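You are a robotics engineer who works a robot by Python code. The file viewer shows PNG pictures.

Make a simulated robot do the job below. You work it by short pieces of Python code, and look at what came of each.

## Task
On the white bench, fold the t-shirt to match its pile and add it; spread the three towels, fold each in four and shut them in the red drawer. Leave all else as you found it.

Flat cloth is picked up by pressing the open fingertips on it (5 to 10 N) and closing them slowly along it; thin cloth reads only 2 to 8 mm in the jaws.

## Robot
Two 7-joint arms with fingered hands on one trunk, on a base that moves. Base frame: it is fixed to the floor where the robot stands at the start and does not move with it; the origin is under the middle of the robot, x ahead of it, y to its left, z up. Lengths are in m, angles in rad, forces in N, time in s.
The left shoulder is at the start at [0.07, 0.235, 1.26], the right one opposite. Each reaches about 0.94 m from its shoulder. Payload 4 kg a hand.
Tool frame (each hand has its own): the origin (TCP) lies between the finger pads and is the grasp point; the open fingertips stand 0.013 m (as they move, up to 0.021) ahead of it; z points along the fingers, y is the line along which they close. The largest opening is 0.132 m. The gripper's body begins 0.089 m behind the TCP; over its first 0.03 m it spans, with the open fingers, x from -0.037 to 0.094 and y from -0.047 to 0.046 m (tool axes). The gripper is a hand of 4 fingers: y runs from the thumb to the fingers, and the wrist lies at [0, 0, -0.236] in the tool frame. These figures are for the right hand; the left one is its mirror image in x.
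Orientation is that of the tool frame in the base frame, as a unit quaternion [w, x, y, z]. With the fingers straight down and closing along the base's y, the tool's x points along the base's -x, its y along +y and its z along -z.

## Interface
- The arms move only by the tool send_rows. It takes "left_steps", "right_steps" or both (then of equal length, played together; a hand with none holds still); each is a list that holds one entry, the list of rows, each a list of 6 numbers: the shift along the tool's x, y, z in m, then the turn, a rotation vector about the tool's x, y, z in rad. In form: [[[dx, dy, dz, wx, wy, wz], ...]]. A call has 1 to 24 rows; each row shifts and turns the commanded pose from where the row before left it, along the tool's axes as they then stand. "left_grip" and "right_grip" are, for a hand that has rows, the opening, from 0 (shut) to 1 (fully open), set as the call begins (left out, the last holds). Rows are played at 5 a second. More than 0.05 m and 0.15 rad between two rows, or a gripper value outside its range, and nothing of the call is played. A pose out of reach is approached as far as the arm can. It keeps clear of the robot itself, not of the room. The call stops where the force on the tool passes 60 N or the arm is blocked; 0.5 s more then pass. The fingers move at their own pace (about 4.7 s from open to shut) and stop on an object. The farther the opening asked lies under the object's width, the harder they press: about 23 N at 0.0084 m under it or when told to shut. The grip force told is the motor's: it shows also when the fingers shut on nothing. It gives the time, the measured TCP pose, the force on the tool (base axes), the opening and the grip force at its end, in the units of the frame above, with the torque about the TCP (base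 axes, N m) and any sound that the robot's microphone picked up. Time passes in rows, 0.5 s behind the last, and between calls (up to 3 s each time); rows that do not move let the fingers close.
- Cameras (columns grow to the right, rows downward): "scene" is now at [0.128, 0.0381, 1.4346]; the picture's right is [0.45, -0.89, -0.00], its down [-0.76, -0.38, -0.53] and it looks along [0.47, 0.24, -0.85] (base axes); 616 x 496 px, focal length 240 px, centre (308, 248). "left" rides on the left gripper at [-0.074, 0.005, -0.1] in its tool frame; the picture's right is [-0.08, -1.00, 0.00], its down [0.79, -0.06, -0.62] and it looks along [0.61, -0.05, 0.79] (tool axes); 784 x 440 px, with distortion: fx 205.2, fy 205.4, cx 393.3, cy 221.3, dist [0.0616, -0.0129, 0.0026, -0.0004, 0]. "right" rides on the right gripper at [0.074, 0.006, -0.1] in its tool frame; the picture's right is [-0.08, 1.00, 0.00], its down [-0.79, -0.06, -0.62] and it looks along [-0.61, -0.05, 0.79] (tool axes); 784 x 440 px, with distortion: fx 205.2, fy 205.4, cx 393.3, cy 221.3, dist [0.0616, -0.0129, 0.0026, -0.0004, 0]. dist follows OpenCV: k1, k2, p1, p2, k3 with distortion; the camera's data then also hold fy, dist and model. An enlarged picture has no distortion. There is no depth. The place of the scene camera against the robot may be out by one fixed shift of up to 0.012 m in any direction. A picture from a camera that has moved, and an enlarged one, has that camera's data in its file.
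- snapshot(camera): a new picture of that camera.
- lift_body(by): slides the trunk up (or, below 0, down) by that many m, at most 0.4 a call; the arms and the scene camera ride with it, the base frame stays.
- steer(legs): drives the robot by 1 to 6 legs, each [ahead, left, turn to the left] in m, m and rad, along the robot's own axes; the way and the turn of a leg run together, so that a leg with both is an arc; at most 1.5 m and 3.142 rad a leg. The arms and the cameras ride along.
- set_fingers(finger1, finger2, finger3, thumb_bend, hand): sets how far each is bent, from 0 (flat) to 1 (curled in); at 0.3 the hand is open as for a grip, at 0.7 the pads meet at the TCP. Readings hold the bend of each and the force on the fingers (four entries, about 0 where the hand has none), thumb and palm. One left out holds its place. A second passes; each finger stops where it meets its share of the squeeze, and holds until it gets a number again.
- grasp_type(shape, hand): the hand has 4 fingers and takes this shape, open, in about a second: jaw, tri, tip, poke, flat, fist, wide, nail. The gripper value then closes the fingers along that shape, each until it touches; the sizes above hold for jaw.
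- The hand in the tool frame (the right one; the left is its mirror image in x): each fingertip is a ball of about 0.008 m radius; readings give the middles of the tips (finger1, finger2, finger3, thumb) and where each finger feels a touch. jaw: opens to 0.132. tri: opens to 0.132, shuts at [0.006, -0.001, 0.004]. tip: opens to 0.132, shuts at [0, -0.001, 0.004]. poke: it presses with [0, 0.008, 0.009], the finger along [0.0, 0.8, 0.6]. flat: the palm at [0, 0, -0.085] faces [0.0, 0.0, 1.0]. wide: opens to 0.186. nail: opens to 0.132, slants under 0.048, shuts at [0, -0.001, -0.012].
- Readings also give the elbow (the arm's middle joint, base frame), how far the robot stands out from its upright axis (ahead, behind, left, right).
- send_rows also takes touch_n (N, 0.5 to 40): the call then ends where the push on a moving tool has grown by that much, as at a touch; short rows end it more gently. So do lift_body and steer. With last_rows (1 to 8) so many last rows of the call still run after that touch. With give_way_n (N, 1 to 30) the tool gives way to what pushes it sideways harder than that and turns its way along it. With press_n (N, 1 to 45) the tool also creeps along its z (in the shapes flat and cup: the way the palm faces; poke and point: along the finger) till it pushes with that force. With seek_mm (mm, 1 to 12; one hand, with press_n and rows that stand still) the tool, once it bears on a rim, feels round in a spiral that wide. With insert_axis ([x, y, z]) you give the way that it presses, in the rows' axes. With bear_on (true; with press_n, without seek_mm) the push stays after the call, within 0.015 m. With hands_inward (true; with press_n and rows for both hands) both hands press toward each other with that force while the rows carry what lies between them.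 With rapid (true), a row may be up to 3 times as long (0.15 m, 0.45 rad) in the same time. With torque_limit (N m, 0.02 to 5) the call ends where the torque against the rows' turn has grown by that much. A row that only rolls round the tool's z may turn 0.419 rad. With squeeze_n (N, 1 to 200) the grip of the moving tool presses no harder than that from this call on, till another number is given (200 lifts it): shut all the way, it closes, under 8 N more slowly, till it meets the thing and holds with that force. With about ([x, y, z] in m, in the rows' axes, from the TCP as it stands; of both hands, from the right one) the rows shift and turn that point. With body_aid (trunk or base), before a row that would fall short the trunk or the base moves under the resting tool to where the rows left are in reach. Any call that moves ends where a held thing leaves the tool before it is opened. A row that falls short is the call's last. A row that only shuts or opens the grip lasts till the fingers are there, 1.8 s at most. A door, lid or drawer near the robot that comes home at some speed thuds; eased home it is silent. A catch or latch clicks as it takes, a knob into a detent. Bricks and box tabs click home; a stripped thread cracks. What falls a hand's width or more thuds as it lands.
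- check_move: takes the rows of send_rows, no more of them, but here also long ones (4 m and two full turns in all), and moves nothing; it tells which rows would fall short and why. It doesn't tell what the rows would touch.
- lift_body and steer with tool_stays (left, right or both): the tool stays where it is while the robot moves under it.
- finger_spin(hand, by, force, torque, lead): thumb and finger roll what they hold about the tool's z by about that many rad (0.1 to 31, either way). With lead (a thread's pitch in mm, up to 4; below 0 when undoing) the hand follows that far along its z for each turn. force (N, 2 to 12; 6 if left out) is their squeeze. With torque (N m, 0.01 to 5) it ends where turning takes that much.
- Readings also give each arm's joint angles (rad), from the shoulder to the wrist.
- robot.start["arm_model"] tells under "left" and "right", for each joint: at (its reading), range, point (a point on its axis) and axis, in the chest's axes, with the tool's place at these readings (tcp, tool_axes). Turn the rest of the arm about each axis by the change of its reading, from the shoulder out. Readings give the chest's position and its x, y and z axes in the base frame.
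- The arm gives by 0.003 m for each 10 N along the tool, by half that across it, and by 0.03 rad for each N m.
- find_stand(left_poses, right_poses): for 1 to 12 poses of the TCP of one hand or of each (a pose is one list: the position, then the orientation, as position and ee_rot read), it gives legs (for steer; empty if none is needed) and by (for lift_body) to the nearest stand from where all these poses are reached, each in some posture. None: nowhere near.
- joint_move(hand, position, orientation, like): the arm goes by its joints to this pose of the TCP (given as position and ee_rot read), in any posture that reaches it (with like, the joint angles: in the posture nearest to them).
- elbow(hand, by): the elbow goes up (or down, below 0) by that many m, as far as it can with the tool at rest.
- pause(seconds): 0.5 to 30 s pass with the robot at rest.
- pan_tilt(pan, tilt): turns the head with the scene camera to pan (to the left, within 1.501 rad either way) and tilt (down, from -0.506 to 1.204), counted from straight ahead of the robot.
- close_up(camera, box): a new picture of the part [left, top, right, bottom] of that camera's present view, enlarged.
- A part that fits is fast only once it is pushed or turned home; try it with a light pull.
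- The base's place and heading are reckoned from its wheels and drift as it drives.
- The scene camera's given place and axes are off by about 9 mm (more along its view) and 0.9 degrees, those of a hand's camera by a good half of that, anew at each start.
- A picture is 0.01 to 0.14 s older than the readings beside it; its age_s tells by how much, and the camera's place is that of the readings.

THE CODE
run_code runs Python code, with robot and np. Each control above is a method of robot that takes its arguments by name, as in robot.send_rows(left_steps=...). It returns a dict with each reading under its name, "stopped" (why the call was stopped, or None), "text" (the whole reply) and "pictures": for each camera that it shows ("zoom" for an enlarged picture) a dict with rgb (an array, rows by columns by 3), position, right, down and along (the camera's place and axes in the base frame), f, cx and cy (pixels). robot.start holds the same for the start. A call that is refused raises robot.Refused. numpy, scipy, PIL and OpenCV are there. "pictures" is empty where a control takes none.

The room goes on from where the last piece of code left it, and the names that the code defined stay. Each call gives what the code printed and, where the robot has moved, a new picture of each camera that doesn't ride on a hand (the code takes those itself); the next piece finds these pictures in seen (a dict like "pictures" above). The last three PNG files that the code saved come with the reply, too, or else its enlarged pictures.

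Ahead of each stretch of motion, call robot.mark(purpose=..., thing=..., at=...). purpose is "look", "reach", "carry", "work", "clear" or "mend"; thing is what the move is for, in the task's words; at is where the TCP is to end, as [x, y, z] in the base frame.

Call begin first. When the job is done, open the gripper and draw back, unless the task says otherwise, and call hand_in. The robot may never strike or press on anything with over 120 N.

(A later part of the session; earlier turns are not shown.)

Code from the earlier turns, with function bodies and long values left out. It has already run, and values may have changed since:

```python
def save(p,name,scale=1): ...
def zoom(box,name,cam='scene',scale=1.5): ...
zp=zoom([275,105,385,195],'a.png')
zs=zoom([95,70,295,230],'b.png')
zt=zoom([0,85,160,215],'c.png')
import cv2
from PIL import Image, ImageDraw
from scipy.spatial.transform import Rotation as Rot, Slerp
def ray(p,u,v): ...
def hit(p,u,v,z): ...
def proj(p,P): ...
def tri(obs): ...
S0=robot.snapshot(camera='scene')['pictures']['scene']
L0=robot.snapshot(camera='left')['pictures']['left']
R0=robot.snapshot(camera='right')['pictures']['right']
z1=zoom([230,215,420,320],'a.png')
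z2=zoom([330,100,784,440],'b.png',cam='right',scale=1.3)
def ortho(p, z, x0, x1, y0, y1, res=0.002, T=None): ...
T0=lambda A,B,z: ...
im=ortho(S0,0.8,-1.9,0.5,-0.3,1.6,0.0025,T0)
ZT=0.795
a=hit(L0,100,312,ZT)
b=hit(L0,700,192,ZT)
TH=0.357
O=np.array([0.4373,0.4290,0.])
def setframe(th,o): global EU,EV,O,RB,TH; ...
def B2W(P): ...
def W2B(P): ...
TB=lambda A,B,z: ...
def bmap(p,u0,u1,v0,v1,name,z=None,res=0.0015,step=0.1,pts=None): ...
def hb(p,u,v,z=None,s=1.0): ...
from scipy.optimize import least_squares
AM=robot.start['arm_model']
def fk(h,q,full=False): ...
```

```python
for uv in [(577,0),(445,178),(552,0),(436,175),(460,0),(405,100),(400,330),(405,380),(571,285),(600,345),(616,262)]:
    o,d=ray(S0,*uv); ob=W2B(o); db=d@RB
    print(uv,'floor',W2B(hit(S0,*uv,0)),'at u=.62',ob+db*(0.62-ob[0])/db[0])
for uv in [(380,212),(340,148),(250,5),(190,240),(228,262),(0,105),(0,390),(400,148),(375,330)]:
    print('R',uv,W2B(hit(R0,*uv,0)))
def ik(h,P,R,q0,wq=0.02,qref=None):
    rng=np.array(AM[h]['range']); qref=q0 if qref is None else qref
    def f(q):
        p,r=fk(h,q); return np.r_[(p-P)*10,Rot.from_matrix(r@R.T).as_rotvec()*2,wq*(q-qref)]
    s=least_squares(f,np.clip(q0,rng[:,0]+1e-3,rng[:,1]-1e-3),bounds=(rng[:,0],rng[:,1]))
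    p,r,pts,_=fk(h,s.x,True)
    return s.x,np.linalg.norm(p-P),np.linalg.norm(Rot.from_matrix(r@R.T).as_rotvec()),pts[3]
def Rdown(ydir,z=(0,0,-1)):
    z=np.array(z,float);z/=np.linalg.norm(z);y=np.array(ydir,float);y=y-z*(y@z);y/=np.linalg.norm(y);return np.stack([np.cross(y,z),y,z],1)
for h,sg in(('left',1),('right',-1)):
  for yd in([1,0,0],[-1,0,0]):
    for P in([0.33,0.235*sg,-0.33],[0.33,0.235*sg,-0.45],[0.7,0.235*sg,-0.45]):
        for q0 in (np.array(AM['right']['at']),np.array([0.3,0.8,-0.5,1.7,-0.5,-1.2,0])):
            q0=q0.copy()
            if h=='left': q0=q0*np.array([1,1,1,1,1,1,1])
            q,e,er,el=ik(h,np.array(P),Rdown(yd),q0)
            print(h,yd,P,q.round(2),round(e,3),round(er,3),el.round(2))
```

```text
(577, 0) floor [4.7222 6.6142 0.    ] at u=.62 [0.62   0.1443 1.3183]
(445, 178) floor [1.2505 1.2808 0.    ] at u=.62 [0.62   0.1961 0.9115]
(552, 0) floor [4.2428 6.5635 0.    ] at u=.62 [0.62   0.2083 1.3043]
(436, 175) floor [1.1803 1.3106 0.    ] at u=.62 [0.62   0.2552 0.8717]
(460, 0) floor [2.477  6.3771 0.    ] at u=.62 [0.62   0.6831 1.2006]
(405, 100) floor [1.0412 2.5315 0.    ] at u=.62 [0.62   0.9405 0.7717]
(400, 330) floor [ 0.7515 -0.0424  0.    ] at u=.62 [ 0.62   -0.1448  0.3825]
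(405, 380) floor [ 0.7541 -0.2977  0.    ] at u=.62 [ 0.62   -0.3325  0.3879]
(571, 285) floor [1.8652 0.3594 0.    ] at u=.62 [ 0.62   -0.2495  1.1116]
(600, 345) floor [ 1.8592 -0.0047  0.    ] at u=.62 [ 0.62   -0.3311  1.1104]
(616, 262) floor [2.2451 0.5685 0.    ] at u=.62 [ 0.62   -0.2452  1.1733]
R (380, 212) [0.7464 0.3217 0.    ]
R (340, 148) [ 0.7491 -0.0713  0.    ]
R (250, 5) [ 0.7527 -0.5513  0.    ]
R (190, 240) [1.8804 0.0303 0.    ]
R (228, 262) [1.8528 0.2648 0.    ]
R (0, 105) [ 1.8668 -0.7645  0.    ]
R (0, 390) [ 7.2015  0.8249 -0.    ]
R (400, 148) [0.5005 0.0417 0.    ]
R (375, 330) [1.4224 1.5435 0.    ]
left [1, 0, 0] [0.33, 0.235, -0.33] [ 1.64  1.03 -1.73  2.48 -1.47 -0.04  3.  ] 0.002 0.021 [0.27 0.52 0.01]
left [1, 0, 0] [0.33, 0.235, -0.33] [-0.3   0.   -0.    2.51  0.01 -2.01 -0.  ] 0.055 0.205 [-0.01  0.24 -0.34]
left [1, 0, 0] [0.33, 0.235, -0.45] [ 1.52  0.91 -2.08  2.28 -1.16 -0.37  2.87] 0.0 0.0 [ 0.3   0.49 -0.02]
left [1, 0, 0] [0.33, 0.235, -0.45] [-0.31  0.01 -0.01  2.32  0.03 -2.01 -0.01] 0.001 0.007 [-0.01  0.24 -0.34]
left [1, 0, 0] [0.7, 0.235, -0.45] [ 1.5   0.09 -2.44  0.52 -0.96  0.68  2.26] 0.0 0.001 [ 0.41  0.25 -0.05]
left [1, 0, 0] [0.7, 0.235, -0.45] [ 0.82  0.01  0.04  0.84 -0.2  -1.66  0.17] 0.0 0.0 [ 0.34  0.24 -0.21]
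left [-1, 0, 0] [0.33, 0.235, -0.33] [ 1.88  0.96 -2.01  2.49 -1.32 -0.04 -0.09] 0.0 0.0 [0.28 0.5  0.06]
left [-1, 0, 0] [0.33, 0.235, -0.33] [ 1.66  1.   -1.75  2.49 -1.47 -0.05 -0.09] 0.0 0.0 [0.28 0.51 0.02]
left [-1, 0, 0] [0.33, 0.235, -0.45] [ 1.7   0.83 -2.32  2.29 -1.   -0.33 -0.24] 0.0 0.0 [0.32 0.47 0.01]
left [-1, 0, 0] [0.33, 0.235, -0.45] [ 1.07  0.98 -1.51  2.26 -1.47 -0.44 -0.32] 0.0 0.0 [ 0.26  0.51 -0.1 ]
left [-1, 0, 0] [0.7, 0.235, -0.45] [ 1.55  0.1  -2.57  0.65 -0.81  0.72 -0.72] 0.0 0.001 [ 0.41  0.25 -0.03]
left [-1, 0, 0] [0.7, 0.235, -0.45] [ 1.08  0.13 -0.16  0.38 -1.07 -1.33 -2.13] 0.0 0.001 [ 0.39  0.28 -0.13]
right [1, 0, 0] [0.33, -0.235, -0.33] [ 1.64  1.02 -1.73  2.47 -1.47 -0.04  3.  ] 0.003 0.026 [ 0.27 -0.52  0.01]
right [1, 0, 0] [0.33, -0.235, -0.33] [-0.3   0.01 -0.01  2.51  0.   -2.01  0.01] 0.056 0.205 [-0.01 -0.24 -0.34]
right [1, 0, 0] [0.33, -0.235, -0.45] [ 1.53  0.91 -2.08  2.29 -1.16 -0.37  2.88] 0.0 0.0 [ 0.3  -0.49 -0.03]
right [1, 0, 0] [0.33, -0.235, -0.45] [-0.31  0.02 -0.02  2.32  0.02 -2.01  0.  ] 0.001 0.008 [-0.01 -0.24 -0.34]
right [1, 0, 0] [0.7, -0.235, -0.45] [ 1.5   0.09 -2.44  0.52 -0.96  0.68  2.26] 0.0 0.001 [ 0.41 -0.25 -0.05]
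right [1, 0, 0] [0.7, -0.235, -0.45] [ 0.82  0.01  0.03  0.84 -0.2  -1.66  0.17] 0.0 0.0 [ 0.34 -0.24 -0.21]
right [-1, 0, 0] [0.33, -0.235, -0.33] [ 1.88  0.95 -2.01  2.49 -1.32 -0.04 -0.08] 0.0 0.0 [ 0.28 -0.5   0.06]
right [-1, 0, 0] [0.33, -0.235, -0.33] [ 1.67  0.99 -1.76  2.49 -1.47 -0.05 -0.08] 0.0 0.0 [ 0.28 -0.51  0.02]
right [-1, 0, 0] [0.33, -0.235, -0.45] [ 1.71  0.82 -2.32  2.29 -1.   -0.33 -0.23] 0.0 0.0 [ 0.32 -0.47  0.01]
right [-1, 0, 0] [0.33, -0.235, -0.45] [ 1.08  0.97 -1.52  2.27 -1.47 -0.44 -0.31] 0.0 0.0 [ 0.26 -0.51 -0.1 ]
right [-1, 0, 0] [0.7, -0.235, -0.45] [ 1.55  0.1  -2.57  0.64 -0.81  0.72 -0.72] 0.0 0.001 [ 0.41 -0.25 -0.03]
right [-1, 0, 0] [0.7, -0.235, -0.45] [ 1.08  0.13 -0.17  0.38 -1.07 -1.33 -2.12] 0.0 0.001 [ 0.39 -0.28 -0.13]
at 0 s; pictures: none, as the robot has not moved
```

```python
from scipy.interpolate import CubicSpline, PchipInterpolator
ST=dict(robot.start)
def upd(r,show=True):
    for k,v in r.items():
        if k not in('pictures','text'): ST[k]=v
    ST['text']=r.get('text')
    if show: rep(r)
    return r
def q2R(q): return Rot.from_quat([q[1],q[2],q[3],q[0]]).as_matrix()
def R2q(R):
    x,y,z,w=Rot.from_matrix(R).as_quat(); return [float(w),float(x),float(y),float(z)]
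def pose(h): return W2B(ST[h+'_position']),RB.T@q2R(ST[h+'_ee_rot'])
def base():
    x,y,t=ST['robot x, y, heading']; b=W2B([x,y,0]); return np.array([b[0],b[1],t-TH])
def rep(r=None):
    print('t=%.1f stopped=%s base=%s chestz=%.3f'%(ST['time_s'],ST.get('stopped'),base().round(3),ST['chest position'][2]))
    for h in('left','right'):
        P,R=pose(h)
        print('  %s P=%s y=%s z=%s F=%s op=%.4f gf=%.1f ff=%s q=%s'%(h[0],P.round(4),R[:,1].round(2),R[:,2].round(2),(np.array(ST[h+'_force'])@RB).round(1),ST[h+'_opening'],ST[h+'_gripper_force'],ST[h+'_finger forces'],np.round(ST[h+'_joint angles'],2)))
    if r is not None:
        for k in r:
            if k not in robot.start and k not in('pictures','text'): print('  ',k,r[k])
def mark(p,t,at): robot.mark(purpose=p,thing=t,at=[round(float(x),3) for x in B2W(at)])
def Rh(yaw=0,pitch=0,roll=0):
    # bench frame; yaw (deg, ccw) of the thumb->fingers line from +v; pitch: fingertips swung toward tool +y; roll: about the closing line
    R=Rdown([-np.sin(np.radians(yaw)),np.cos(np.radians(yaw)),0])
    return R@Rot.from_euler('x',-pitch,degrees=True).as_matrix()@Rot.from_euler('y',roll,degrees=True).as_matrix()
def rows_from(P0,R0,poses):
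    out=[]
    for P,R in poses:
        out.append([float(x) for x in np.r_[R0.T@(P-P0),Rot.from_matrix(R0.T@R).as_rotvec()]]); P0,R0=P,R
    return out
def curve(P0,R0,wps,N,ease=0.5,knots=None):
    Ps=[P0];Rs=[R0]
    for w in wps:
        if isinstance(w,tuple): Ps.append(np.array(w[0],float));Rs.append(w[1] if w[1] is not None else Rs[-1])
        else: Ps.append(np.array(w,float));Rs.append(Rs[-1])
    Ps=np.array(Ps)
    if knots is None:
        d=[max(np.linalg.norm(Ps[i+1]-Ps[i]),0.3*np.linalg.norm(Rot.from_matrix(Rs[i].T@Rs[i+1]).as_rotvec()),1e-4) for i in range(len(Ps)-1)]
        s=np.r_[0,np.cumsum(d)];s/=s[-1]
    else: s=np.array(knots,float)
    f=PchipInterpolator(s,Ps); sl=Slerp(s,Rot.from_matrix(np.array(Rs)))
    t=np.arange(1,N+1)/N; t=np.clip((1-ease)*t+ease*(1-np.cos(np.pi*t))/2,0,1)
    return [(f(x),sl(x).as_matrix()) for x in t]
def plan(L=None,R=None,step=0.035,rstep=0.13,N=None,ease=0.5,knots=None,start=None):
    W={h:w for h,w in(('left',L),('right',R)) if w is not None}
    n=N or 1
    while True:
        rows={}
        for h,w in W.items():
            P0,R0=(start or {}).get(h) or pose(h)
            rows[h]=rows_from(P0,R0,curve(P0,R0,w,n,ease,knots))
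        a=np.concatenate([np.array(x) for x in rows.values()])
        ms,mr=np.linalg.norm(a[:,:3],axis=1).max(),np.linalg.norm(a[:,3:],axis=1).max()
        if (ms<=(step if N is None else 0.049) and mr<=(rstep if N is None else 0.149)): return rows
        n+=1
def chk(rows):
    n=len(next(iter(rows.values())))
    if n>24: print('only first 24 of',n)
    r=robot.check_move(**{h+'_steps':[x[:24]] for h,x in rows.items()}); print(n,'rows:',r['text'][:900]); return r
def send(rows,show=True,**kw):
    n=len(next(iter(rows.values()))); k=int(np.ceil(n/24)); m=int(np.ceil(n/k))
    for i in range(0,n,m):
        r=robot.send_rows(**{h+'_steps':[x[i:i+m]] for h,x in rows.items()},**kw); upd(r,False)
        if r['stopped']: break
    if show: rep(r)
    return r
def go(L=None,R=None,step=0.035,rstep=0.13,N=None,ease=0.5,knots=None,show=True,**kw):
    return send(plan(L,R,step,rstep,N,ease,knots),show,**kw)
def leg_to(u,v,dth=0.):
    b=base(); a=dth-b[2]
    fw=np.array([-np.sin(b[2]),np.cos(b[2])]); lf=np.array([-np.cos(b[2]),-np.sin(b[2])])
    D=np.array([u,v])-b[:2]; d=np.array([D@fw,D@lf])
    c,s=np.cos(-a/2),np.sin(-a/2); d=np.array([[c,-s],[s,c]])@d/np.sinc(a/2/np.pi)
    return [float(d[0]),float(d[1]),float(a)]
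def snap(c='scene'): return robot.snapshot(camera=c)['pictures'][c]

mark('reach','t-shirt',[-0.468,0.085,0.92])
r=upd(robot.lift_body(by=0.09))
print(r['text'])
Rf=Rdown([1,0,0])
qR,e,er,el=ik('right',np.array([0.55,-0.245,-0.43]),Rf,np.array([0.3,0.35,-0.1,1.6,-0.3,-1.8,0]),qref=np.array([0.3,0.35,-0.1,1.6,-0.3,-1.8,0]));print(qR,e,er,el)
rows=plan(L=[(W2B([0.445,0.238,0.92]),RB.T@Rf)]); chk(rows)
```

```text
t=1.7 stopped=None base=[ 0.249 -0.561 -0.359] chestz=1.349
  l P=[0.0122 0.0605 0.9113] y=[-0.94  0.35 -0.01] z=[ 0. -0. -1.] F=[ 0.2 -0.2  0.4] op=0.1318 gf=0.1 ff=[0.1, 0.0, 0.1, 0.1, 0.0, 0.0] q=[ 0.25  0.19  0.33  1.7   0.23 -2.01  0.98]
  r P=[ 0.4229 -0.1872  0.9375] y=[-0.94  0.35 -0.01] z=[ 0.   -0.01 -1.  ] F=[ 0.2 -0.4  0.1] op=0.1320 gf=0.0 ff=[0.0, 0.1, 0.1, 0.0, 0.0, 0.0] q=[ 1.63  0.25 -1.96  1.94 -1.21 -0.08  1.66]
time_s: 1.7
left_position: [0.4983, 0.4387, 0.9113]
left_ee_rot: [-0.001, 0.002, 1.0, -0.003]
left_force: [-0.1, -0.2, 0.4]
left_torque: [0.04, -0.02, 0.0]
left_opening: 0.1318
left_gripper_force: 0.1
left_shape: jaw
left_bend: [0.3, 0.3, 0.3, 0.3]
left_finger forces: [0.1, 0.0, 0.1, 0.1, 0.0, 0.0]
left_fingertips: [[-0.0238, 0.0741, 0.0053], [0.0005, 0.0734, 0.005], [0.0231, 0.0739, 0.0047], [0.0002, -0.0759, 0.004]]
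left_joint angles: [0.25, 0.192, 0.33, 1.705, 0.234, -2.014, 0.984]
left_elbow: [0.183, 0.312, 1.0281]
right_position: [0.4097, -0.0327, 0.9375]
right_ee_rot: [-0.003, -0.001, 1.0, -0.003]
right_force: [-0.3, -0.3, 0.1]
right_torque: [0.05, -0.04, -0.01]
right_opening: 0.132
right_gripper_force: 0.0
right_shape: jaw
right_bend: [0.3, 0.3, 0.3, 0.3]
right_finger forces: [0.0, 0.1, 0.1, 0.0, 0.0, 0.0]
right_fingertips: [[0.0225, 0.0743, 0.005], [-0.0003, 0.0736, 0.0052], [-0.0232, 0.0741, 0.0055], [0.0002, -0.0758, 0.0041]]
right_joint angles: [1.628, 0.253, -1.958, 1.941, -1.206, -0.077, 1.66]
right_elbow: [0.4139, -0.2939, 1.357]
trunk travel left (down, up): [-0.829, 0.111]
robot x, y, heading: [-0.0011, -0.0003, -0.002]
stands out: [0.6, 0.29, 0.52, 0.36]
chest position: [0.0049, 0.0012, 1.3487]
chest axes: [[1.0, -0.0001, -0.0036], [0.0001, 1.0, -0.0011], [0.0036, 0.0011, 1.0]]
head pan, tilt: [0.464, 1.014]
[ 0.3389 -0.0148  0.0496  1.6652 -0.0746 -2.0071  0.0259] 3.09299645515177e-05 0.0001946042800632909 [ 0.2119 -0.2328 -0.3164]
16 rows: left hand would fall short: row 2, 3, 4, 5, 6, 8, 10, 13 (row 2: joint 6 at its end (1 is at the shoulder); short by 0.004 m and 0.035 rad; another posture of the arm reaches the last pose; with body_aid the robot looks for a place from which the rows are in reach)
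left fingertips at the last pose, as now bent (base frame): [[0.517, 0.214, 0.916], [0.517, 0.237, 0.917], [0.517, 0.26, 0.917], [0.367, 0.238, 0.917]]
at 2 s; pictures: scene
```

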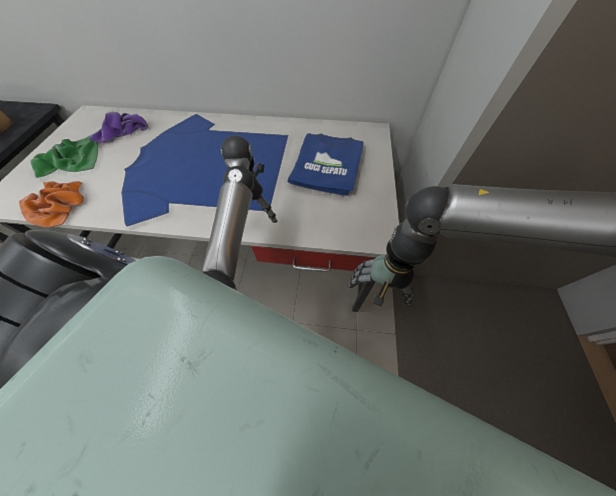

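```python
Rf=Rdown([1,0,0],z=[np.sin(0.15),0,-np.cos(0.15)])
qR,e,er,el=ik('right',np.array([0.55,-0.245,-0.43]),Rf,np.array([0.3,0.35,-0.1,1.6,-0.3,-1.8,0]),qref=np.array([0.3,0.35,-0.1,1.6,-0.3,-1.8,0]));print(qR,e,er,el)
rows=plan(L=[(W2B([0.445,0.238,0.92]),RB.T@Rf)]); c=chk(rows)
if 'fall short' not in c['text']:
    send(rows,left_grip=0.42)
    mark('reach','t-shirt',[0.015,0.195,0.92])
    r=upd(robot.joint_move(hand='right',position=[0.555,-0.245,0.92],orientation=R2q(Rf),like=[float(x) for x in qR]))
    print(leg_to(-0.23,-0.36))
```

```text
[ 0.2426 -0.0269  0.0646  1.7919 -0.109  -1.8876  0.0417] 4.726833267113359e-06 5.036622965127602e-05 [ 0.1807 -0.229  -0.329 ]
16 rows: every row is in reach
left fingertips at the last pose, as now bent (base frame): [[0.517, 0.215, 0.928], [0.517, 0.238, 0.928], [0.517, 0.261, 0.928], [0.369, 0.238, 0.906]]
t=5.6 stopped=None base=[ 0.249 -0.561 -0.359] chestz=1.349
  l P=[ 0.1815 -0.0605  0.9209] y=[0.35 0.93 0.15] z=[ 0.05  0.14 -0.99] F=[0.  0.1 0. ] op=0.0553 gf=0.1 ff=[0.0, 0.0, 0.0, 0.0, 0.0, 0.0] q=[-0.05 -0.1   0.11  2.16 -0.22 -1.95  0.07]
  r P=[ 0.4236 -0.1878  0.9378] y=[-0.94  0.35 -0.01] z=[ 0.   -0.01 -1.  ] F=[ 0.  -0.4  0. ] op=0.1320 gf=0.1 ff=[0.0, 0.0, 0.0, 0.1, 0.1, 0.0] q=[ 1.63  0.25 -1.96  1.94 -1.21 -0.08  1.66]
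   left joints allow a turn about the tool's z of [0.524, -3.316]
t=10.6 stopped=None base=[ 0.249 -0.561 -0.359] chestz=1.349
  l P=[ 0.1816 -0.0616  0.921 ] y=[0.35 0.93 0.15] z=[ 0.05  0.14 -0.99] F=[-0.2 -0.   0.5] op=0.0553 gf=0.1 ff=[0.0, 0.0, 0.1, 0.0, 0.0, 0.0] q=[-0.05 -0.11  0.12  2.16 -0.23 -1.96  0.08]
  r P=[ 0.6724 -0.1245  0.92  ] y=[0.35 0.93 0.15] z=[ 0.05  0.14 -0.99] F=[ 0.2 -0.2  0.1] op=0.1320 gf=0.1 ff=[0.0, 0.0, 0.0, 0.0, 0.1, 0.1] q=[ 0.24 -0.02  0.06  1.8  -0.09 -1.89  0.02]
[0.11263751910466498, 0.5099117951147911, 0.359]
at 11 s; pictures: scene
```

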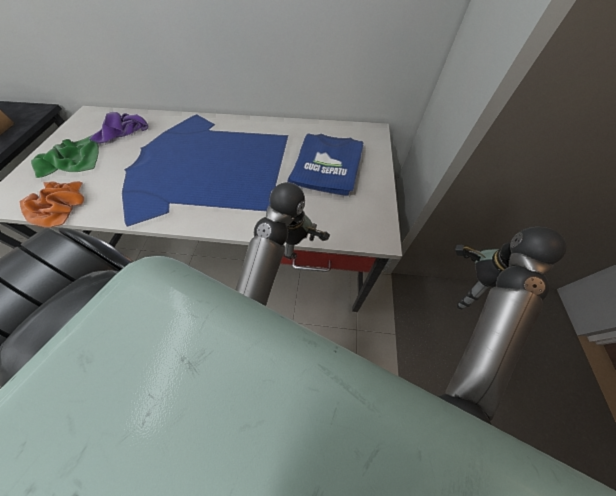

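```python
S1=snap(); L1=snap('left'); R1=snap('right'); ST1=dict(ST)
save(L1,'a.png');
zA=zoom([255,175,345,260],'b.png',scale=1.3); zB=zoom([440,225,540,320],'c.png',scale=1.3)
zs1=robot.close_up(camera='scene',box=[110,95,300,240])['pictures']['zoom']
zp1=robot.close_up(camera='scene',box=[275,115,400,210])['pictures']['zoom']
zd1=robot.close_up(camera='scene',box=[270,220,410,320])['pictures']['zoom']
print(ST['left_fingertips'],ST['left_bend'])
```

```text
[[-0.0234, 0.036, 0.0048], [-0.0001, 0.036, 0.0044], [0.0229, 0.0352, 0.0053], [0.0, -0.0372, 0.0037]] [0.53, 0.53, 0.53, 0.53]
at 11 s; pictures: a.png, b.png, c.png
```

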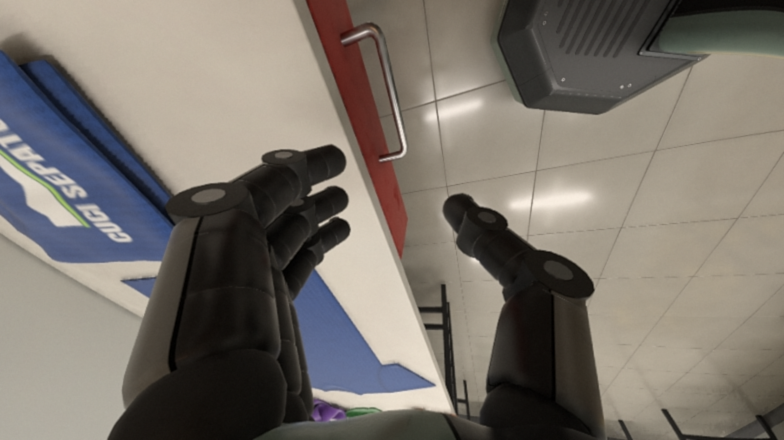

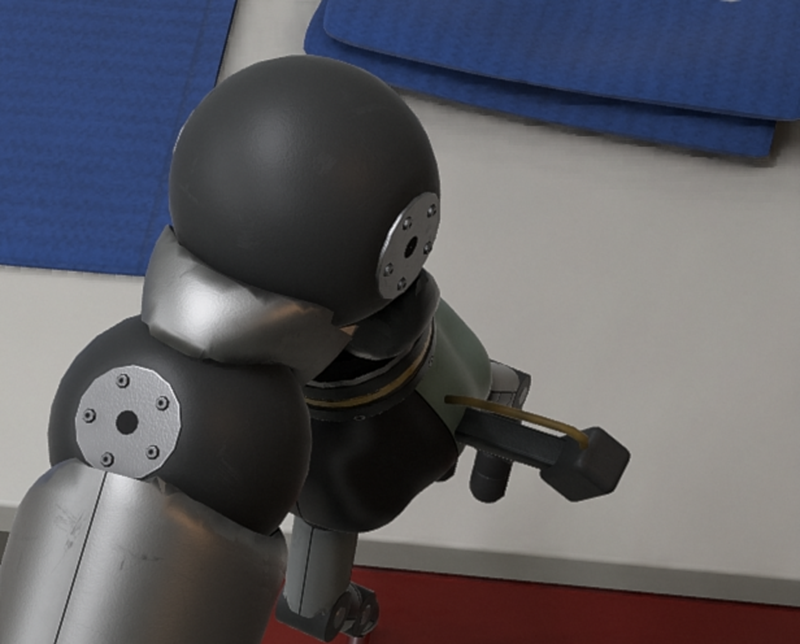

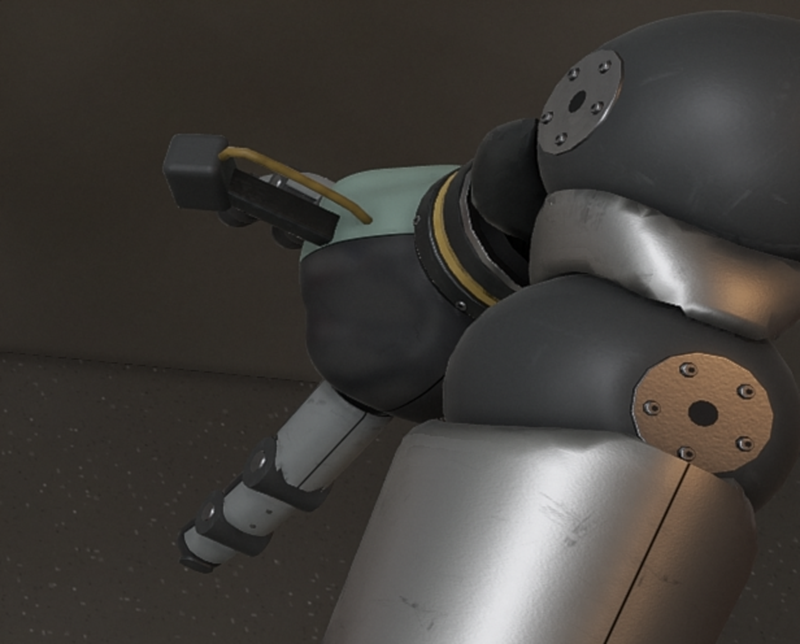

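```python
mark('reach','t-shirt',[-0.468,0.085,0.92])
r=upd(robot.steer(legs=[leg_to(-0.23,-0.36)]))
mark('look','t-shirt',[-0.468,0.085,0.92])
r=upd(robot.pan_tilt(pan=0.0,tilt=0.95))
S2=snap(); L2=snap('left'); R2=snap('right')
bmap(S2,-1.3,0.65,-0.2,0.9,'a.png',res=0.0016)
save(L2,'b.png');save(R2,'c.png')
```

```text
t=13.8 stopped=None base=[-0.259 -0.358  0.002] chestz=1.349
  l P=[-0.496   0.0829  0.9216] y=[0.   0.99 0.15] z=[-0.    0.15 -0.99] F=[-0.2  0.4  0.2] op=0.0553 gf=0.0 ff=[0.0, 0.0, 0.0, 0.1, 0.1, 0.0] q=[-0.05 -0.11  0.12  2.16 -0.23 -1.96  0.08]
  r P=[-0.0135  0.1954  0.9201] y=[0.   0.99 0.15] z=[-0.    0.15 -0.99] F=[ 0.7 -0.2  0.2] op=0.1320 gf=0.1 ff=[0.1, 0.1, 0.0, 0.0, 0.0, 0.0] q=[ 0.24 -0.02  0.06  1.8  -0.09 -1.9   0.02]
t=15.2 stopped=None base=[-0.259 -0.358  0.002] chestz=1.349
  l P=[-0.4976  0.0836  0.9214] y=[-0.    0.99  0.15] z=[-0.    0.15 -0.99] F=[-0.2  0.1  0.1] op=0.0553 gf=0.0 ff=[0.0, 0.1, 0.1, 0.0, 0.0, 0.0] q=[-0.05 -0.11  0.12  2.16 -0.23 -1.96  0.08]
  r P=[-0.0152  0.1958  0.9204] y=[0.   0.99 0.15] z=[-0.    0.15 -0.99] F=[ 0.1 -0.   0.3] op=0.1320 gf=0.0 ff=[0.1, 0.0, 0.1, 0.0, 0.0, 0.0] q=[ 0.24 -0.02  0.06  1.8  -0.09 -1.89  0.02]
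at 15 s; pictures: scene, a.png, b.png, c.png
```

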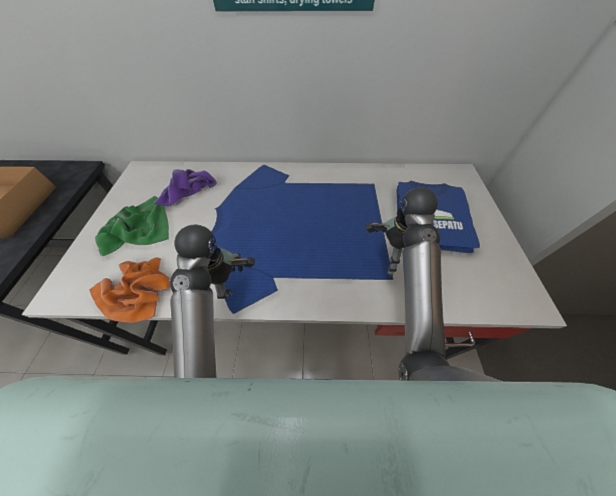

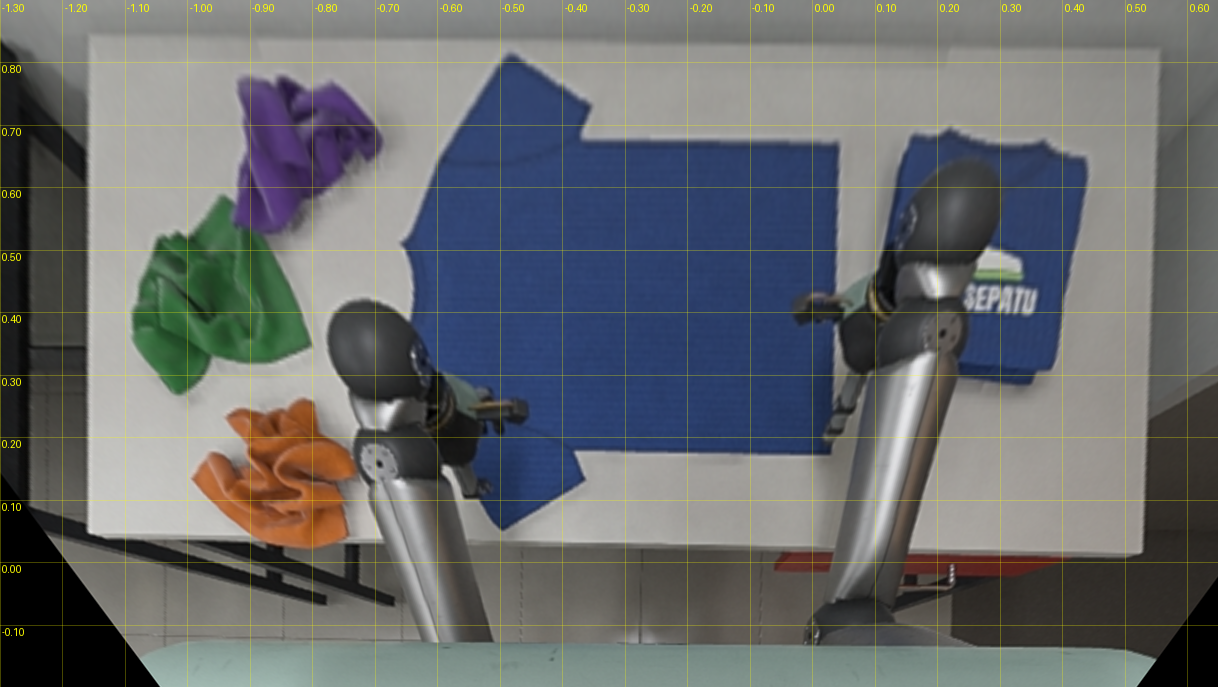

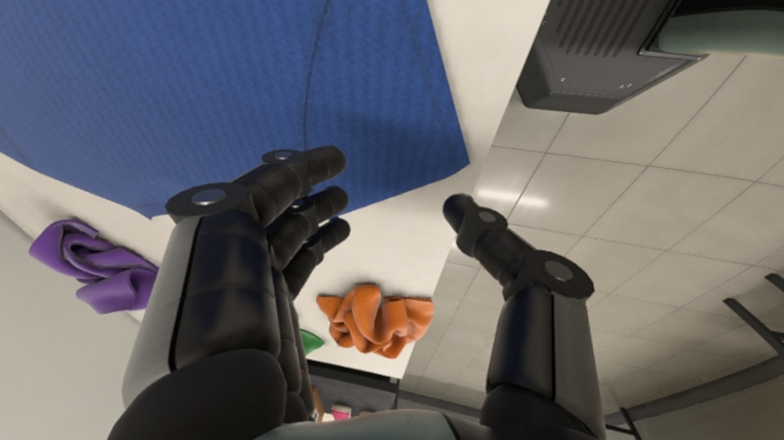

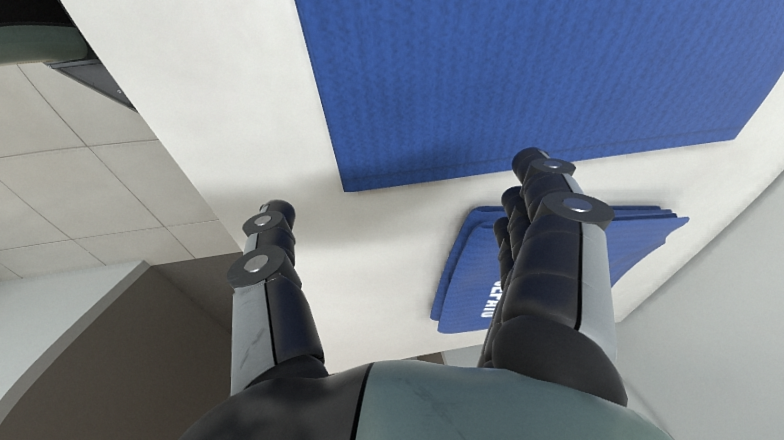

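```python
zoom([200,0,390,60],'a.png',scale=1)
za=zoom([215,255,305,330],'b.png',scale=1)
zb=zoom([350,240,440,315],'c.png',scale=1)
for z in(0.79,0.795,0.80,0.805):
    print(z,'L sleeve tip',hb(L2,470,163,z),'neck far',hb(L2,151,219,z),'edge',hb(L2,549,0,z),hb(L2,490,148,z),hb(L2,400,378,z))
    print('  R hem near',hb(R2,343,191,z),'hem far',hb(R2,735,139,z),'side',hb(R2,296,0,z),'edge',hb(R2,60,0,z),hb(R2,220,222,z))
print({k:v for k,v in S2.items() if k!='rgb'}, ST['chest position'])
```

```text
0.79 L sleeve tip [-0.5084  0.0169  0.79  ] neck far [-0.6797  0.5079  0.79  ] edge [-0.3876  0.0005  0.79  ] [-0.4904  0.0022  0.79  ] [-1.2157  0.0261  0.79  ]
  R hem near [0.0312 0.1492 0.79  ] hem far [0.0386 0.674  0.79  ] side [-0.1254  0.1527  0.79  ] edge [-0.1342  0.0049  0.79  ] [0.05   0.0004 0.79  ]
0.795 L sleeve tip [-0.5066  0.0181  0.795 ] neck far [-0.6742  0.4985  0.795 ] edge [-0.3884  0.0021  0.795 ] [-0.489   0.0038  0.795 ] [-1.1986  0.0272  0.795 ]
  R hem near [0.0286 0.15   0.795 ] hem far [0.0358 0.6634 0.795 ] side [-0.1247  0.1534  0.795 ] edge [-0.1332  0.0089  0.795 ] [0.047  0.0045 0.795 ]
0.8 L sleeve tip [-0.5048  0.0193  0.8   ] neck far [-0.6687  0.4891  0.8   ] edge [-0.3892  0.0037  0.8   ] [-0.4876  0.0053  0.8   ] [-1.1815  0.0282  0.8   ]
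  R hem near [0.026  0.1508 0.8   ] hem far [0.033  0.6528 0.8   ] side [-0.1239  0.1542  0.8   ] edge [-0.1323  0.0129  0.8   ] [0.044  0.0086 0.8   ]
0.805 L sleeve tip [-0.5029  0.0206  0.805 ] neck far [-0.6632  0.4797  0.805 ] edge [-0.39    0.0053  0.805 ] [-0.4862  0.0069  0.805 ] [-1.1644  0.0292  0.805 ]
  R hem near [0.0234 0.1516 0.805 ] hem far [0.0302 0.6422 0.805 ] side [-0.1231  0.1549  0.805 ] edge [-0.1313  0.0168  0.805 ] [0.041  0.0126 0.805 ]
{'position': array([0.1416, 0.5962, 1.5296]), 'right': array([ 0.3512, -0.9363, -0.0001]), 'down': array([-0.7633, -0.2863, -0.5791]), 'along': array([ 0.5422,  0.2035, -0.8152]), 'f': 240.5, 'cx': 308.0, 'cy': 248.0, 'age_s': 0.051} [0.0129, 0.5479, 1.3491]
at 15 s; pictures: a.png, b.png, c.png
```

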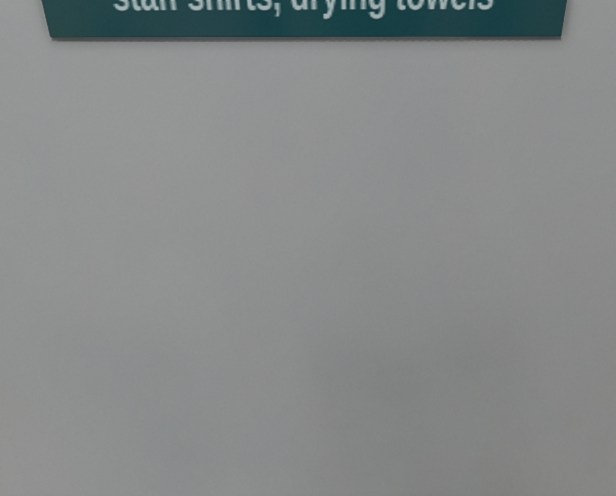

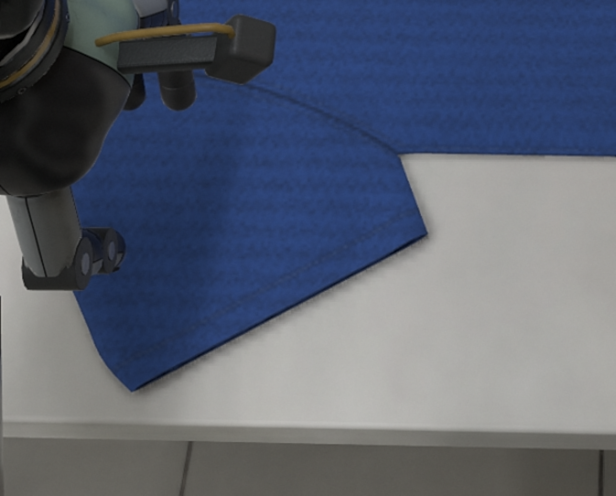

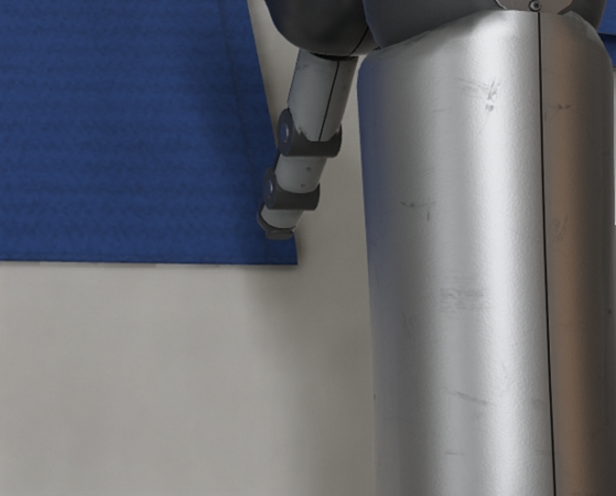

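```python
ST2=dict(ST)
def handpts(st,h):
    P=np.array(st[h+'_position']);R=q2R(st[h+'_ee_rot'])
    d={n:P+R@np.array(t) for n,t in zip(('f1','f2','f3','th'),st[h+'_fingertips'])}
    d['wr']=P+R@np.array([0,0,-0.2364]); return d
def over(p,st,name,scale=1.5):
    im=Image.fromarray(p['rgb']);im=im.resize((int(im.width*scale),int(im.height*scale)),Image.LANCZOS);d=ImageDraw.Draw(im)
    for h in('left','right'):
        for n,X in handpts(st,h).items():
            u,v=(proj(p,X)+0.5)*scale; 
            if 0<u<im.width and 0<v<im.height: d.ellipse([u-2,v-2,u+2,v+2],fill='red'); d.text((u+4,v),h[0]+n,fill='yellow'); print(name,h,n,round(u),round(v))
    im.save(name)
zc=robot.close_up(camera='scene',box=[160,215,280,312])['pictures']['zoom']
ze=robot.close_up(camera='scene',box=[345,178,475,283])['pictures']['zoom']
over(zc,ST2,'a.png'); over(ze,ST2,'b.png'); over(zB,ST1,'c.png')
```

```text
a.png left f1 568 455
a.png left f2 506 455
a.png left f3 445 458
a.png left th 473 648
a.png left wr 188 252
b.png right f1 231 389
b.png right f2 282 391
b.png right f3 332 391
b.png right th 332 702
b.png right wr 539 200
c.png right f1 298 268
c.png right f2 364 294
c.png right f3 431 319
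c.png right th 271 674
c.png right wr 901 197
at 15 s; pictures: a.png, b.png, c.png
```

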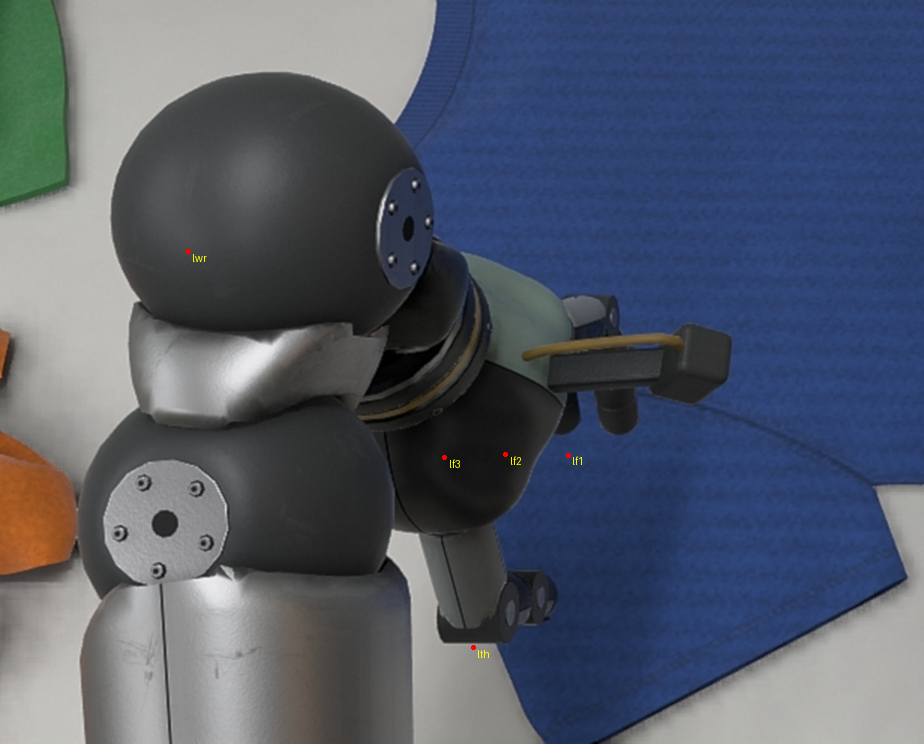

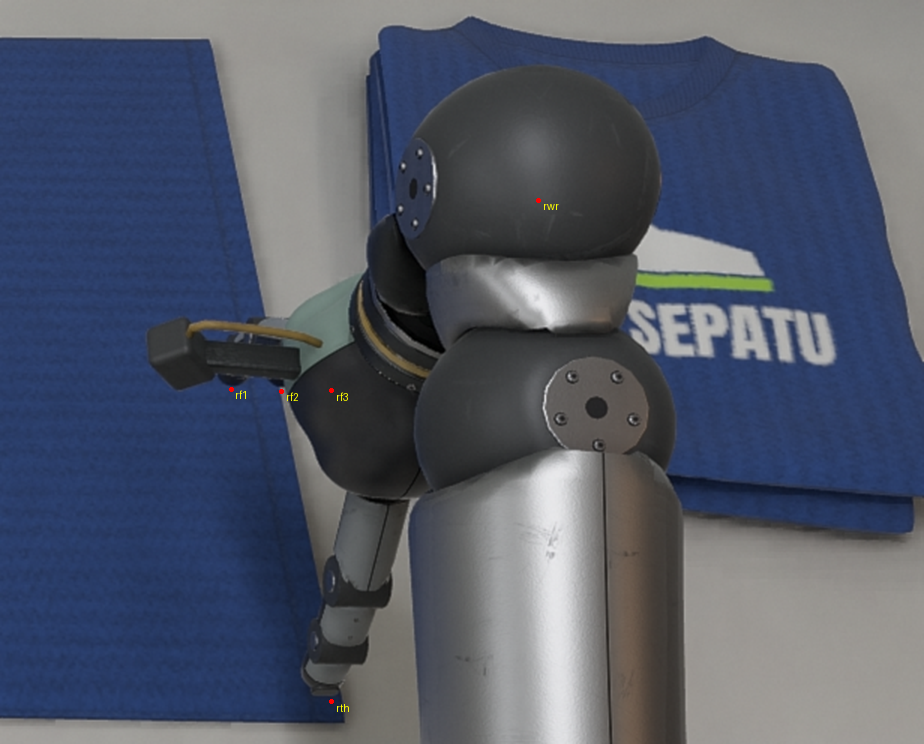

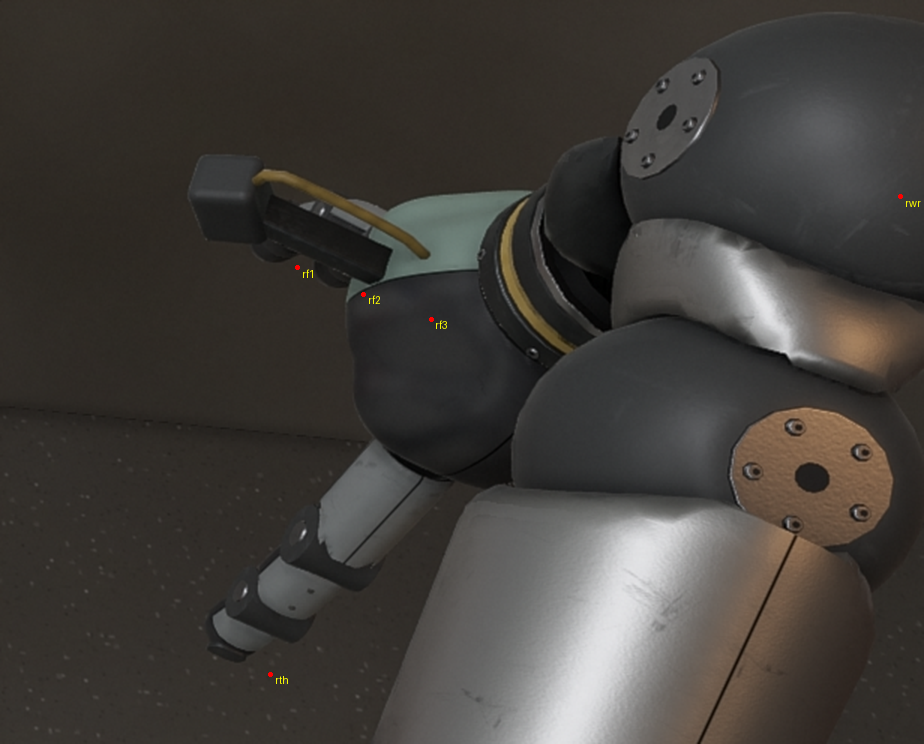

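```python
CAL={c:np.zeros(6) for c in('scene','left','right')}
def corr(p,c,x=None,odo=None):
    x=CAL[c] if x is None else x
    M=np.stack([p['right'],p['down'],p['along']],1).astype(float)
    U,_,Vt=np.linalg.svd(M);M=U@Vt
    M2=M@Rot.from_rotvec(x[:3]).as_matrix(); pos=np.array(p['position'])+M@x[3:6]
    if odo is not None:
        Rz=Rot.from_euler('z',odo[2]).as_matrix(); M2=Rz@M2; pos=Rz@pos+np.array([odo[0],odo[1],0])
    q=dict(p);q.update(right=M2[:,0],down=M2[:,1],along=M2[:,2],position=pos);return q
ST0=dict(robot.start)
ROB=[(zc,'scene',ST2,'left','f1',617,417,1.5,3),(zc,'scene',ST2,'left','th',537,600,1.5,3),(zc,'scene',ST2,'left','wr',272,218,1.5,3),
(ze,'scene',ST2,'right','f1',232,371,1.5,3),(ze,'scene',ST2,'right','th',323,677,1.5,3),(ze,'scene',ST2,'right','wr',530,176,1.5,3),
(zB,'scene',ST1,'right','th',230,632,1.5,3),(zB,'scene',ST1,'right','f1',272,243,1.5,3),(zA,'scene',ST1,'left','f1',489,485,1.3,3),(zA,'scene',ST1,'left','wr',305,190,1.3,3),
(z1,'scene',ST0,'left','th',218,143,1.5,3),(z1,'scene',ST0,'right','f1',587,458,1.5,3),(z1,'scene',ST0,'right','th',866,540,1.5,3),(zs,'scene',ST0,'left','wr',652,372,1.5,3),
(L2,'left',ST2,'left','f1',328,161,1,1),(L2,'left',ST2,'left','f2',333,201,1,1),(L2,'left',ST2,'left','f3',337,231,1,1),(L2,'left',ST2,'left','th',458,208,1,1),
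(L0,'left',ST0,'left','f1',248,155,1,1),(L0,'left',ST0,'left','th',524,214,1,1),
(R2,'right',ST2,'right','f1',530,165,1,1),(R2,'right',ST2,'right','th',277,215,1,1)]
# landmark obs: picture, camera, stand, u, v, scale
LM={'hemnear':(0.004,[(zs,'scene',0,789,582,1.5),(z2,'right',0,991,318,1.3),(zb,'scene',1,297,265,1),(R2,'right',1,343,191,1)]),
'hemfar':(0.004,[(zs,'scene',0,886,223,1.5),(ze,'scene',1,210,39,1.5),(R2,'right',1,735,139,1)]),
'slv_hi':(0.003,[(zs,'scene',0,70,655,1.5),(za,'scene',1,134,390,1),(L2,'left',1,470,163,1),(L1,'left',0,436,385,1)]),
'slv_lo':(0.004,[(zs,'scene',0,287,590,1.5),(za,'scene',1,427,234,1)]),
'pit':(0.003,[(zs,'scene',0,288,545,1.5),(za,'scene',1,399,154,1)]),
'neckfar':(0.005,[(zs,'scene',0,153,281,1.5),(L2,'left',1,151,219,1)]),
'cFL':(0,[(S0,'scene',0,68,89,1),(S1,'scene',0,79,105,1),(S2,'scene',1,131,161,1),(zt,'scene',0,396,18,1.5)]),
'cFR':(0,[(S0,'scene',0,394,106,1),(S1,'scene',0,389,123,1),(S2,'scene',1,472,164,1)]),
'cNR':(0,[(S1,'scene',0,402,255,1),(S2,'scene',1,566,325,1),(z2,'right',0,260,370,1.3)]),
'cNL':(0,[(S2,'scene',1,23,314,1),(L2,'left',1,402,378,1)])}
names=list(LM)
EDGE=[(L2,'left',1,549,0,1),(L2,'left',1,490,148,1),(R2,'right',1,60,0,1),(R2,'right',1,220,222,1),(L0,'left',0,100,312,1),(L0,'left',0,400,251,1),(L0,'left',0,700,192,1),(za,'scene',1,0,420,1),(za,'scene',1,615,432,1),(L1,'left',0,296,0,1),(L1,'left',0,400,258,1)]
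def unpack(x): return {'scene':x[:6],'left':x[6:12],'right':x[12:18]},x[18:21],x[21],x[22:].reshape(-1,2)
def angres(q,X,u,v,s):
    o,d=ray(q,(u+.5)/s-.5,(v+.5)/s-.5); D=X-o; n=np.linalg.norm(D); e=D/n-d
    return np.array([e@q['right'],e@q['down'],e@q['along']]),n
def res(x,verbose=False):
    C,odo,zt_,lm=unpack(x); r=[]
    for p,c,st,h,n,u,v,s,sig in ROB:
        e,dist=angres(corr(p,c,C[c]),handpts(st,h)[n],u,v,s); r+=list(e*dist/(sig*0.001))
        if verbose: print(c,h,n,(e*dist*1000).round(1))
    for i,n in enumerate(names):
        dz,obs=LM[n]
        for p,c,k,u,v,s in obs:
            e,dist=angres(corr(p,c,C[c],odo if k==0 else None),np.r_[lm[i],zt_+dz],u,v,s); r+=list(e*dist/np.hypot(0.002,dist*0.003))
            if verbose: print(n,c,k,(e*dist*1000).round(1))
    g=dict(zip(names,lm)); a=g['cNR']-g['cNL'];b=g['cFL']-g['cNL']
    r+=list((g['cFR']-g['cFL']-a)/0.001)+[a@b/0.001]
    nrm=np.array([-a[1],a[0]])/np.linalg.norm(a)
    for p,c,k,u,v,s in EDGE:
        X=hit(corr(p,c,C[c],odo if k==0 else None),u/s,v/s,zt_); e=(X[:2]-g['cNL'])@nrm; r.append(e/0.003)
        if verbose: print('edge',c,k,round(e*1000,1))
    r+=list(C['scene']/np.r_[[0.012]*3,[0.011]*3])+list(C['left']/np.r_[[0.007]*3,[0.004]*3])+list(C['right']/np.r_[[0.007]*3,[0.004]*3])+list(odo/[0.015,0.015,0.02])
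    return np.array(r)
x0=np.r_[np.zeros(21),0.795,np.concatenate([hit(LM[n][1][0][0],LM[n][1][0][3]/LM[n][1][0][5],LM[n][1][0][4]/LM[n][1][0][5],0.795)[:2] for n in names])]
sol=least_squares(res,x0,loss='soft_l1'); res(sol.x,True)
C,odo,zt_,lm=unpack(sol.x); print(C,odo,zt_)
for n,l in zip(names,lm): print(n,W2B(np.r_[l,0])[:2])
```

```text
scene left f1 [-0.2 -1.4  0.1]
scene left th [-3.2 -2.1 -0.6]
scene left wr [ 1.3 -0.   0.6]
scene right f1 [ 0.7 -1.5 -0.3]
scene right th [ 1.5 -4.  -0.1]
scene right wr [-2.   4.3  1.7]
scene right th [ 1.4 -2.4 -0.3]
scene right f1 [-0.4 -1.7  0.3]
scene left f1 [-2.1 -1.3 -0. ]
scene left wr [-0.5  1.2  0.2]
scene left th [-3.2 -1.2 -0.6]
scene right f1 [ 4.7  1.6 -1.1]
scene right th [ 2.3  1.4 -1.3]
scene left wr [-0.2  4.   1.6]
left left f1 [-0.1  0.  -0. ]
left left f2 [-0.3 -0.2 -0.1]
left left f3 [ 0.4 -0.6  0.1]
left left th [0.1 1.5 0.1]
left left f1 [ 0.5 -0.7  0.1]
left left th [-0.1  1.1  0.1]
right right f1 [-0.1 -0.1  0. ]
right right th [0.  0.2 0. ]
hemnear scene 0 [1.  2.3 0.7]
hemnear right 0 [ 1.5  1.5 -3.4]
hemnear scene 1 [ 1.  -1.2 -0.2]
hemnear right 1 [ 0.1 -0.2  0. ]
hemfar scene 0 [ 1.5 -1.4 -0.6]
hemfar scene 1 [-1.9 -1.8  0. ]
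hemfar right 1 [-1.2 -0.8  1.6]
slv_hi scene 0 [-0.3  2.   0. ]
slv_hi scene 1 [-1.1 -0.8 -0.1]
slv_hi left 1 [-1.2 -1.2  0.1]
slv_hi left 0 [ 3.  -0.3 -0.4]
slv_lo scene 0 [-0.5 -0.2 -0.4]
slv_lo scene 1 [ 0.4 -0.   0.1]
pit scene 0 [0.  0.9 0.3]
pit scene 1 [-0.1 -0.5  0.1]
neckfar scene 0 [-1.5  0.6 -0.9]
neckfar left 1 [-0.3 -0.3 -0.3]
cFL scene 0 [ 2.  -4.2 -0.7]
cFL scene 0 [ 9.8 -2.   8.2]
cFL scene 1 [-0.7 -0.2 -0.6]
cFL scene 0 [-2.9  1.5 -1.9]
cFR scene 0 [0.4 1.  0.4]
cFR scene 0 [-0.8  3.   1.8]
cFR scene 1 [ 0.6  0.6 -0.2]
cNR scene 0 [ 0.2  4.4 -0.2]
cNR scene 1 [ 0.1  1.2 -0.5]
cNR right 0 [ 0.3 -0.3  0.2]
cNL scene 1 [-1.4  1.5 -2.1]
cNL left 1 [ 1.4  0.8 -0.6]
edge left 1 0.1
edge left 1 -0.4
edge right 1 1.8
edge right 1 -0.2
edge left 0 1.2
edge left 0 -2.3
edge left 0 -0.6
edge scene 1 -0.2
edge scene 1 -0.1
edge left 0 -1.7
edge left 0 -9.0
{'scene': array([-0.0154, -0.0085, -0.0042, -0.0027,  0.0004, -0.0317]), 'left': array([-0.006 ,  0.0018, -0.0088, -0.0013,  0.0017,  0.0071]), 'right': array([-0.0019,  0.0024, -0.0035, -0.0017,  0.0026, -0.0026])} [-0.0091  0.0091 -0.015 ] 0.7974670068290789
hemnear [0.0281 0.1488]
hemfar [0.0325 0.6502]
slv_hi [-0.5085  0.0236]
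slv_lo [-0.3711  0.1055]
pit [-0.3903  0.1523]
neckfar [-0.6743  0.4819]
cFL [-1.1841  0.818 ]
cFR [0.5449 0.7987]
cNR [ 0.5359 -0.0036]
cNL [-1.193   0.0159]
at 15 s; pictures: none, as the robot has not moved
```

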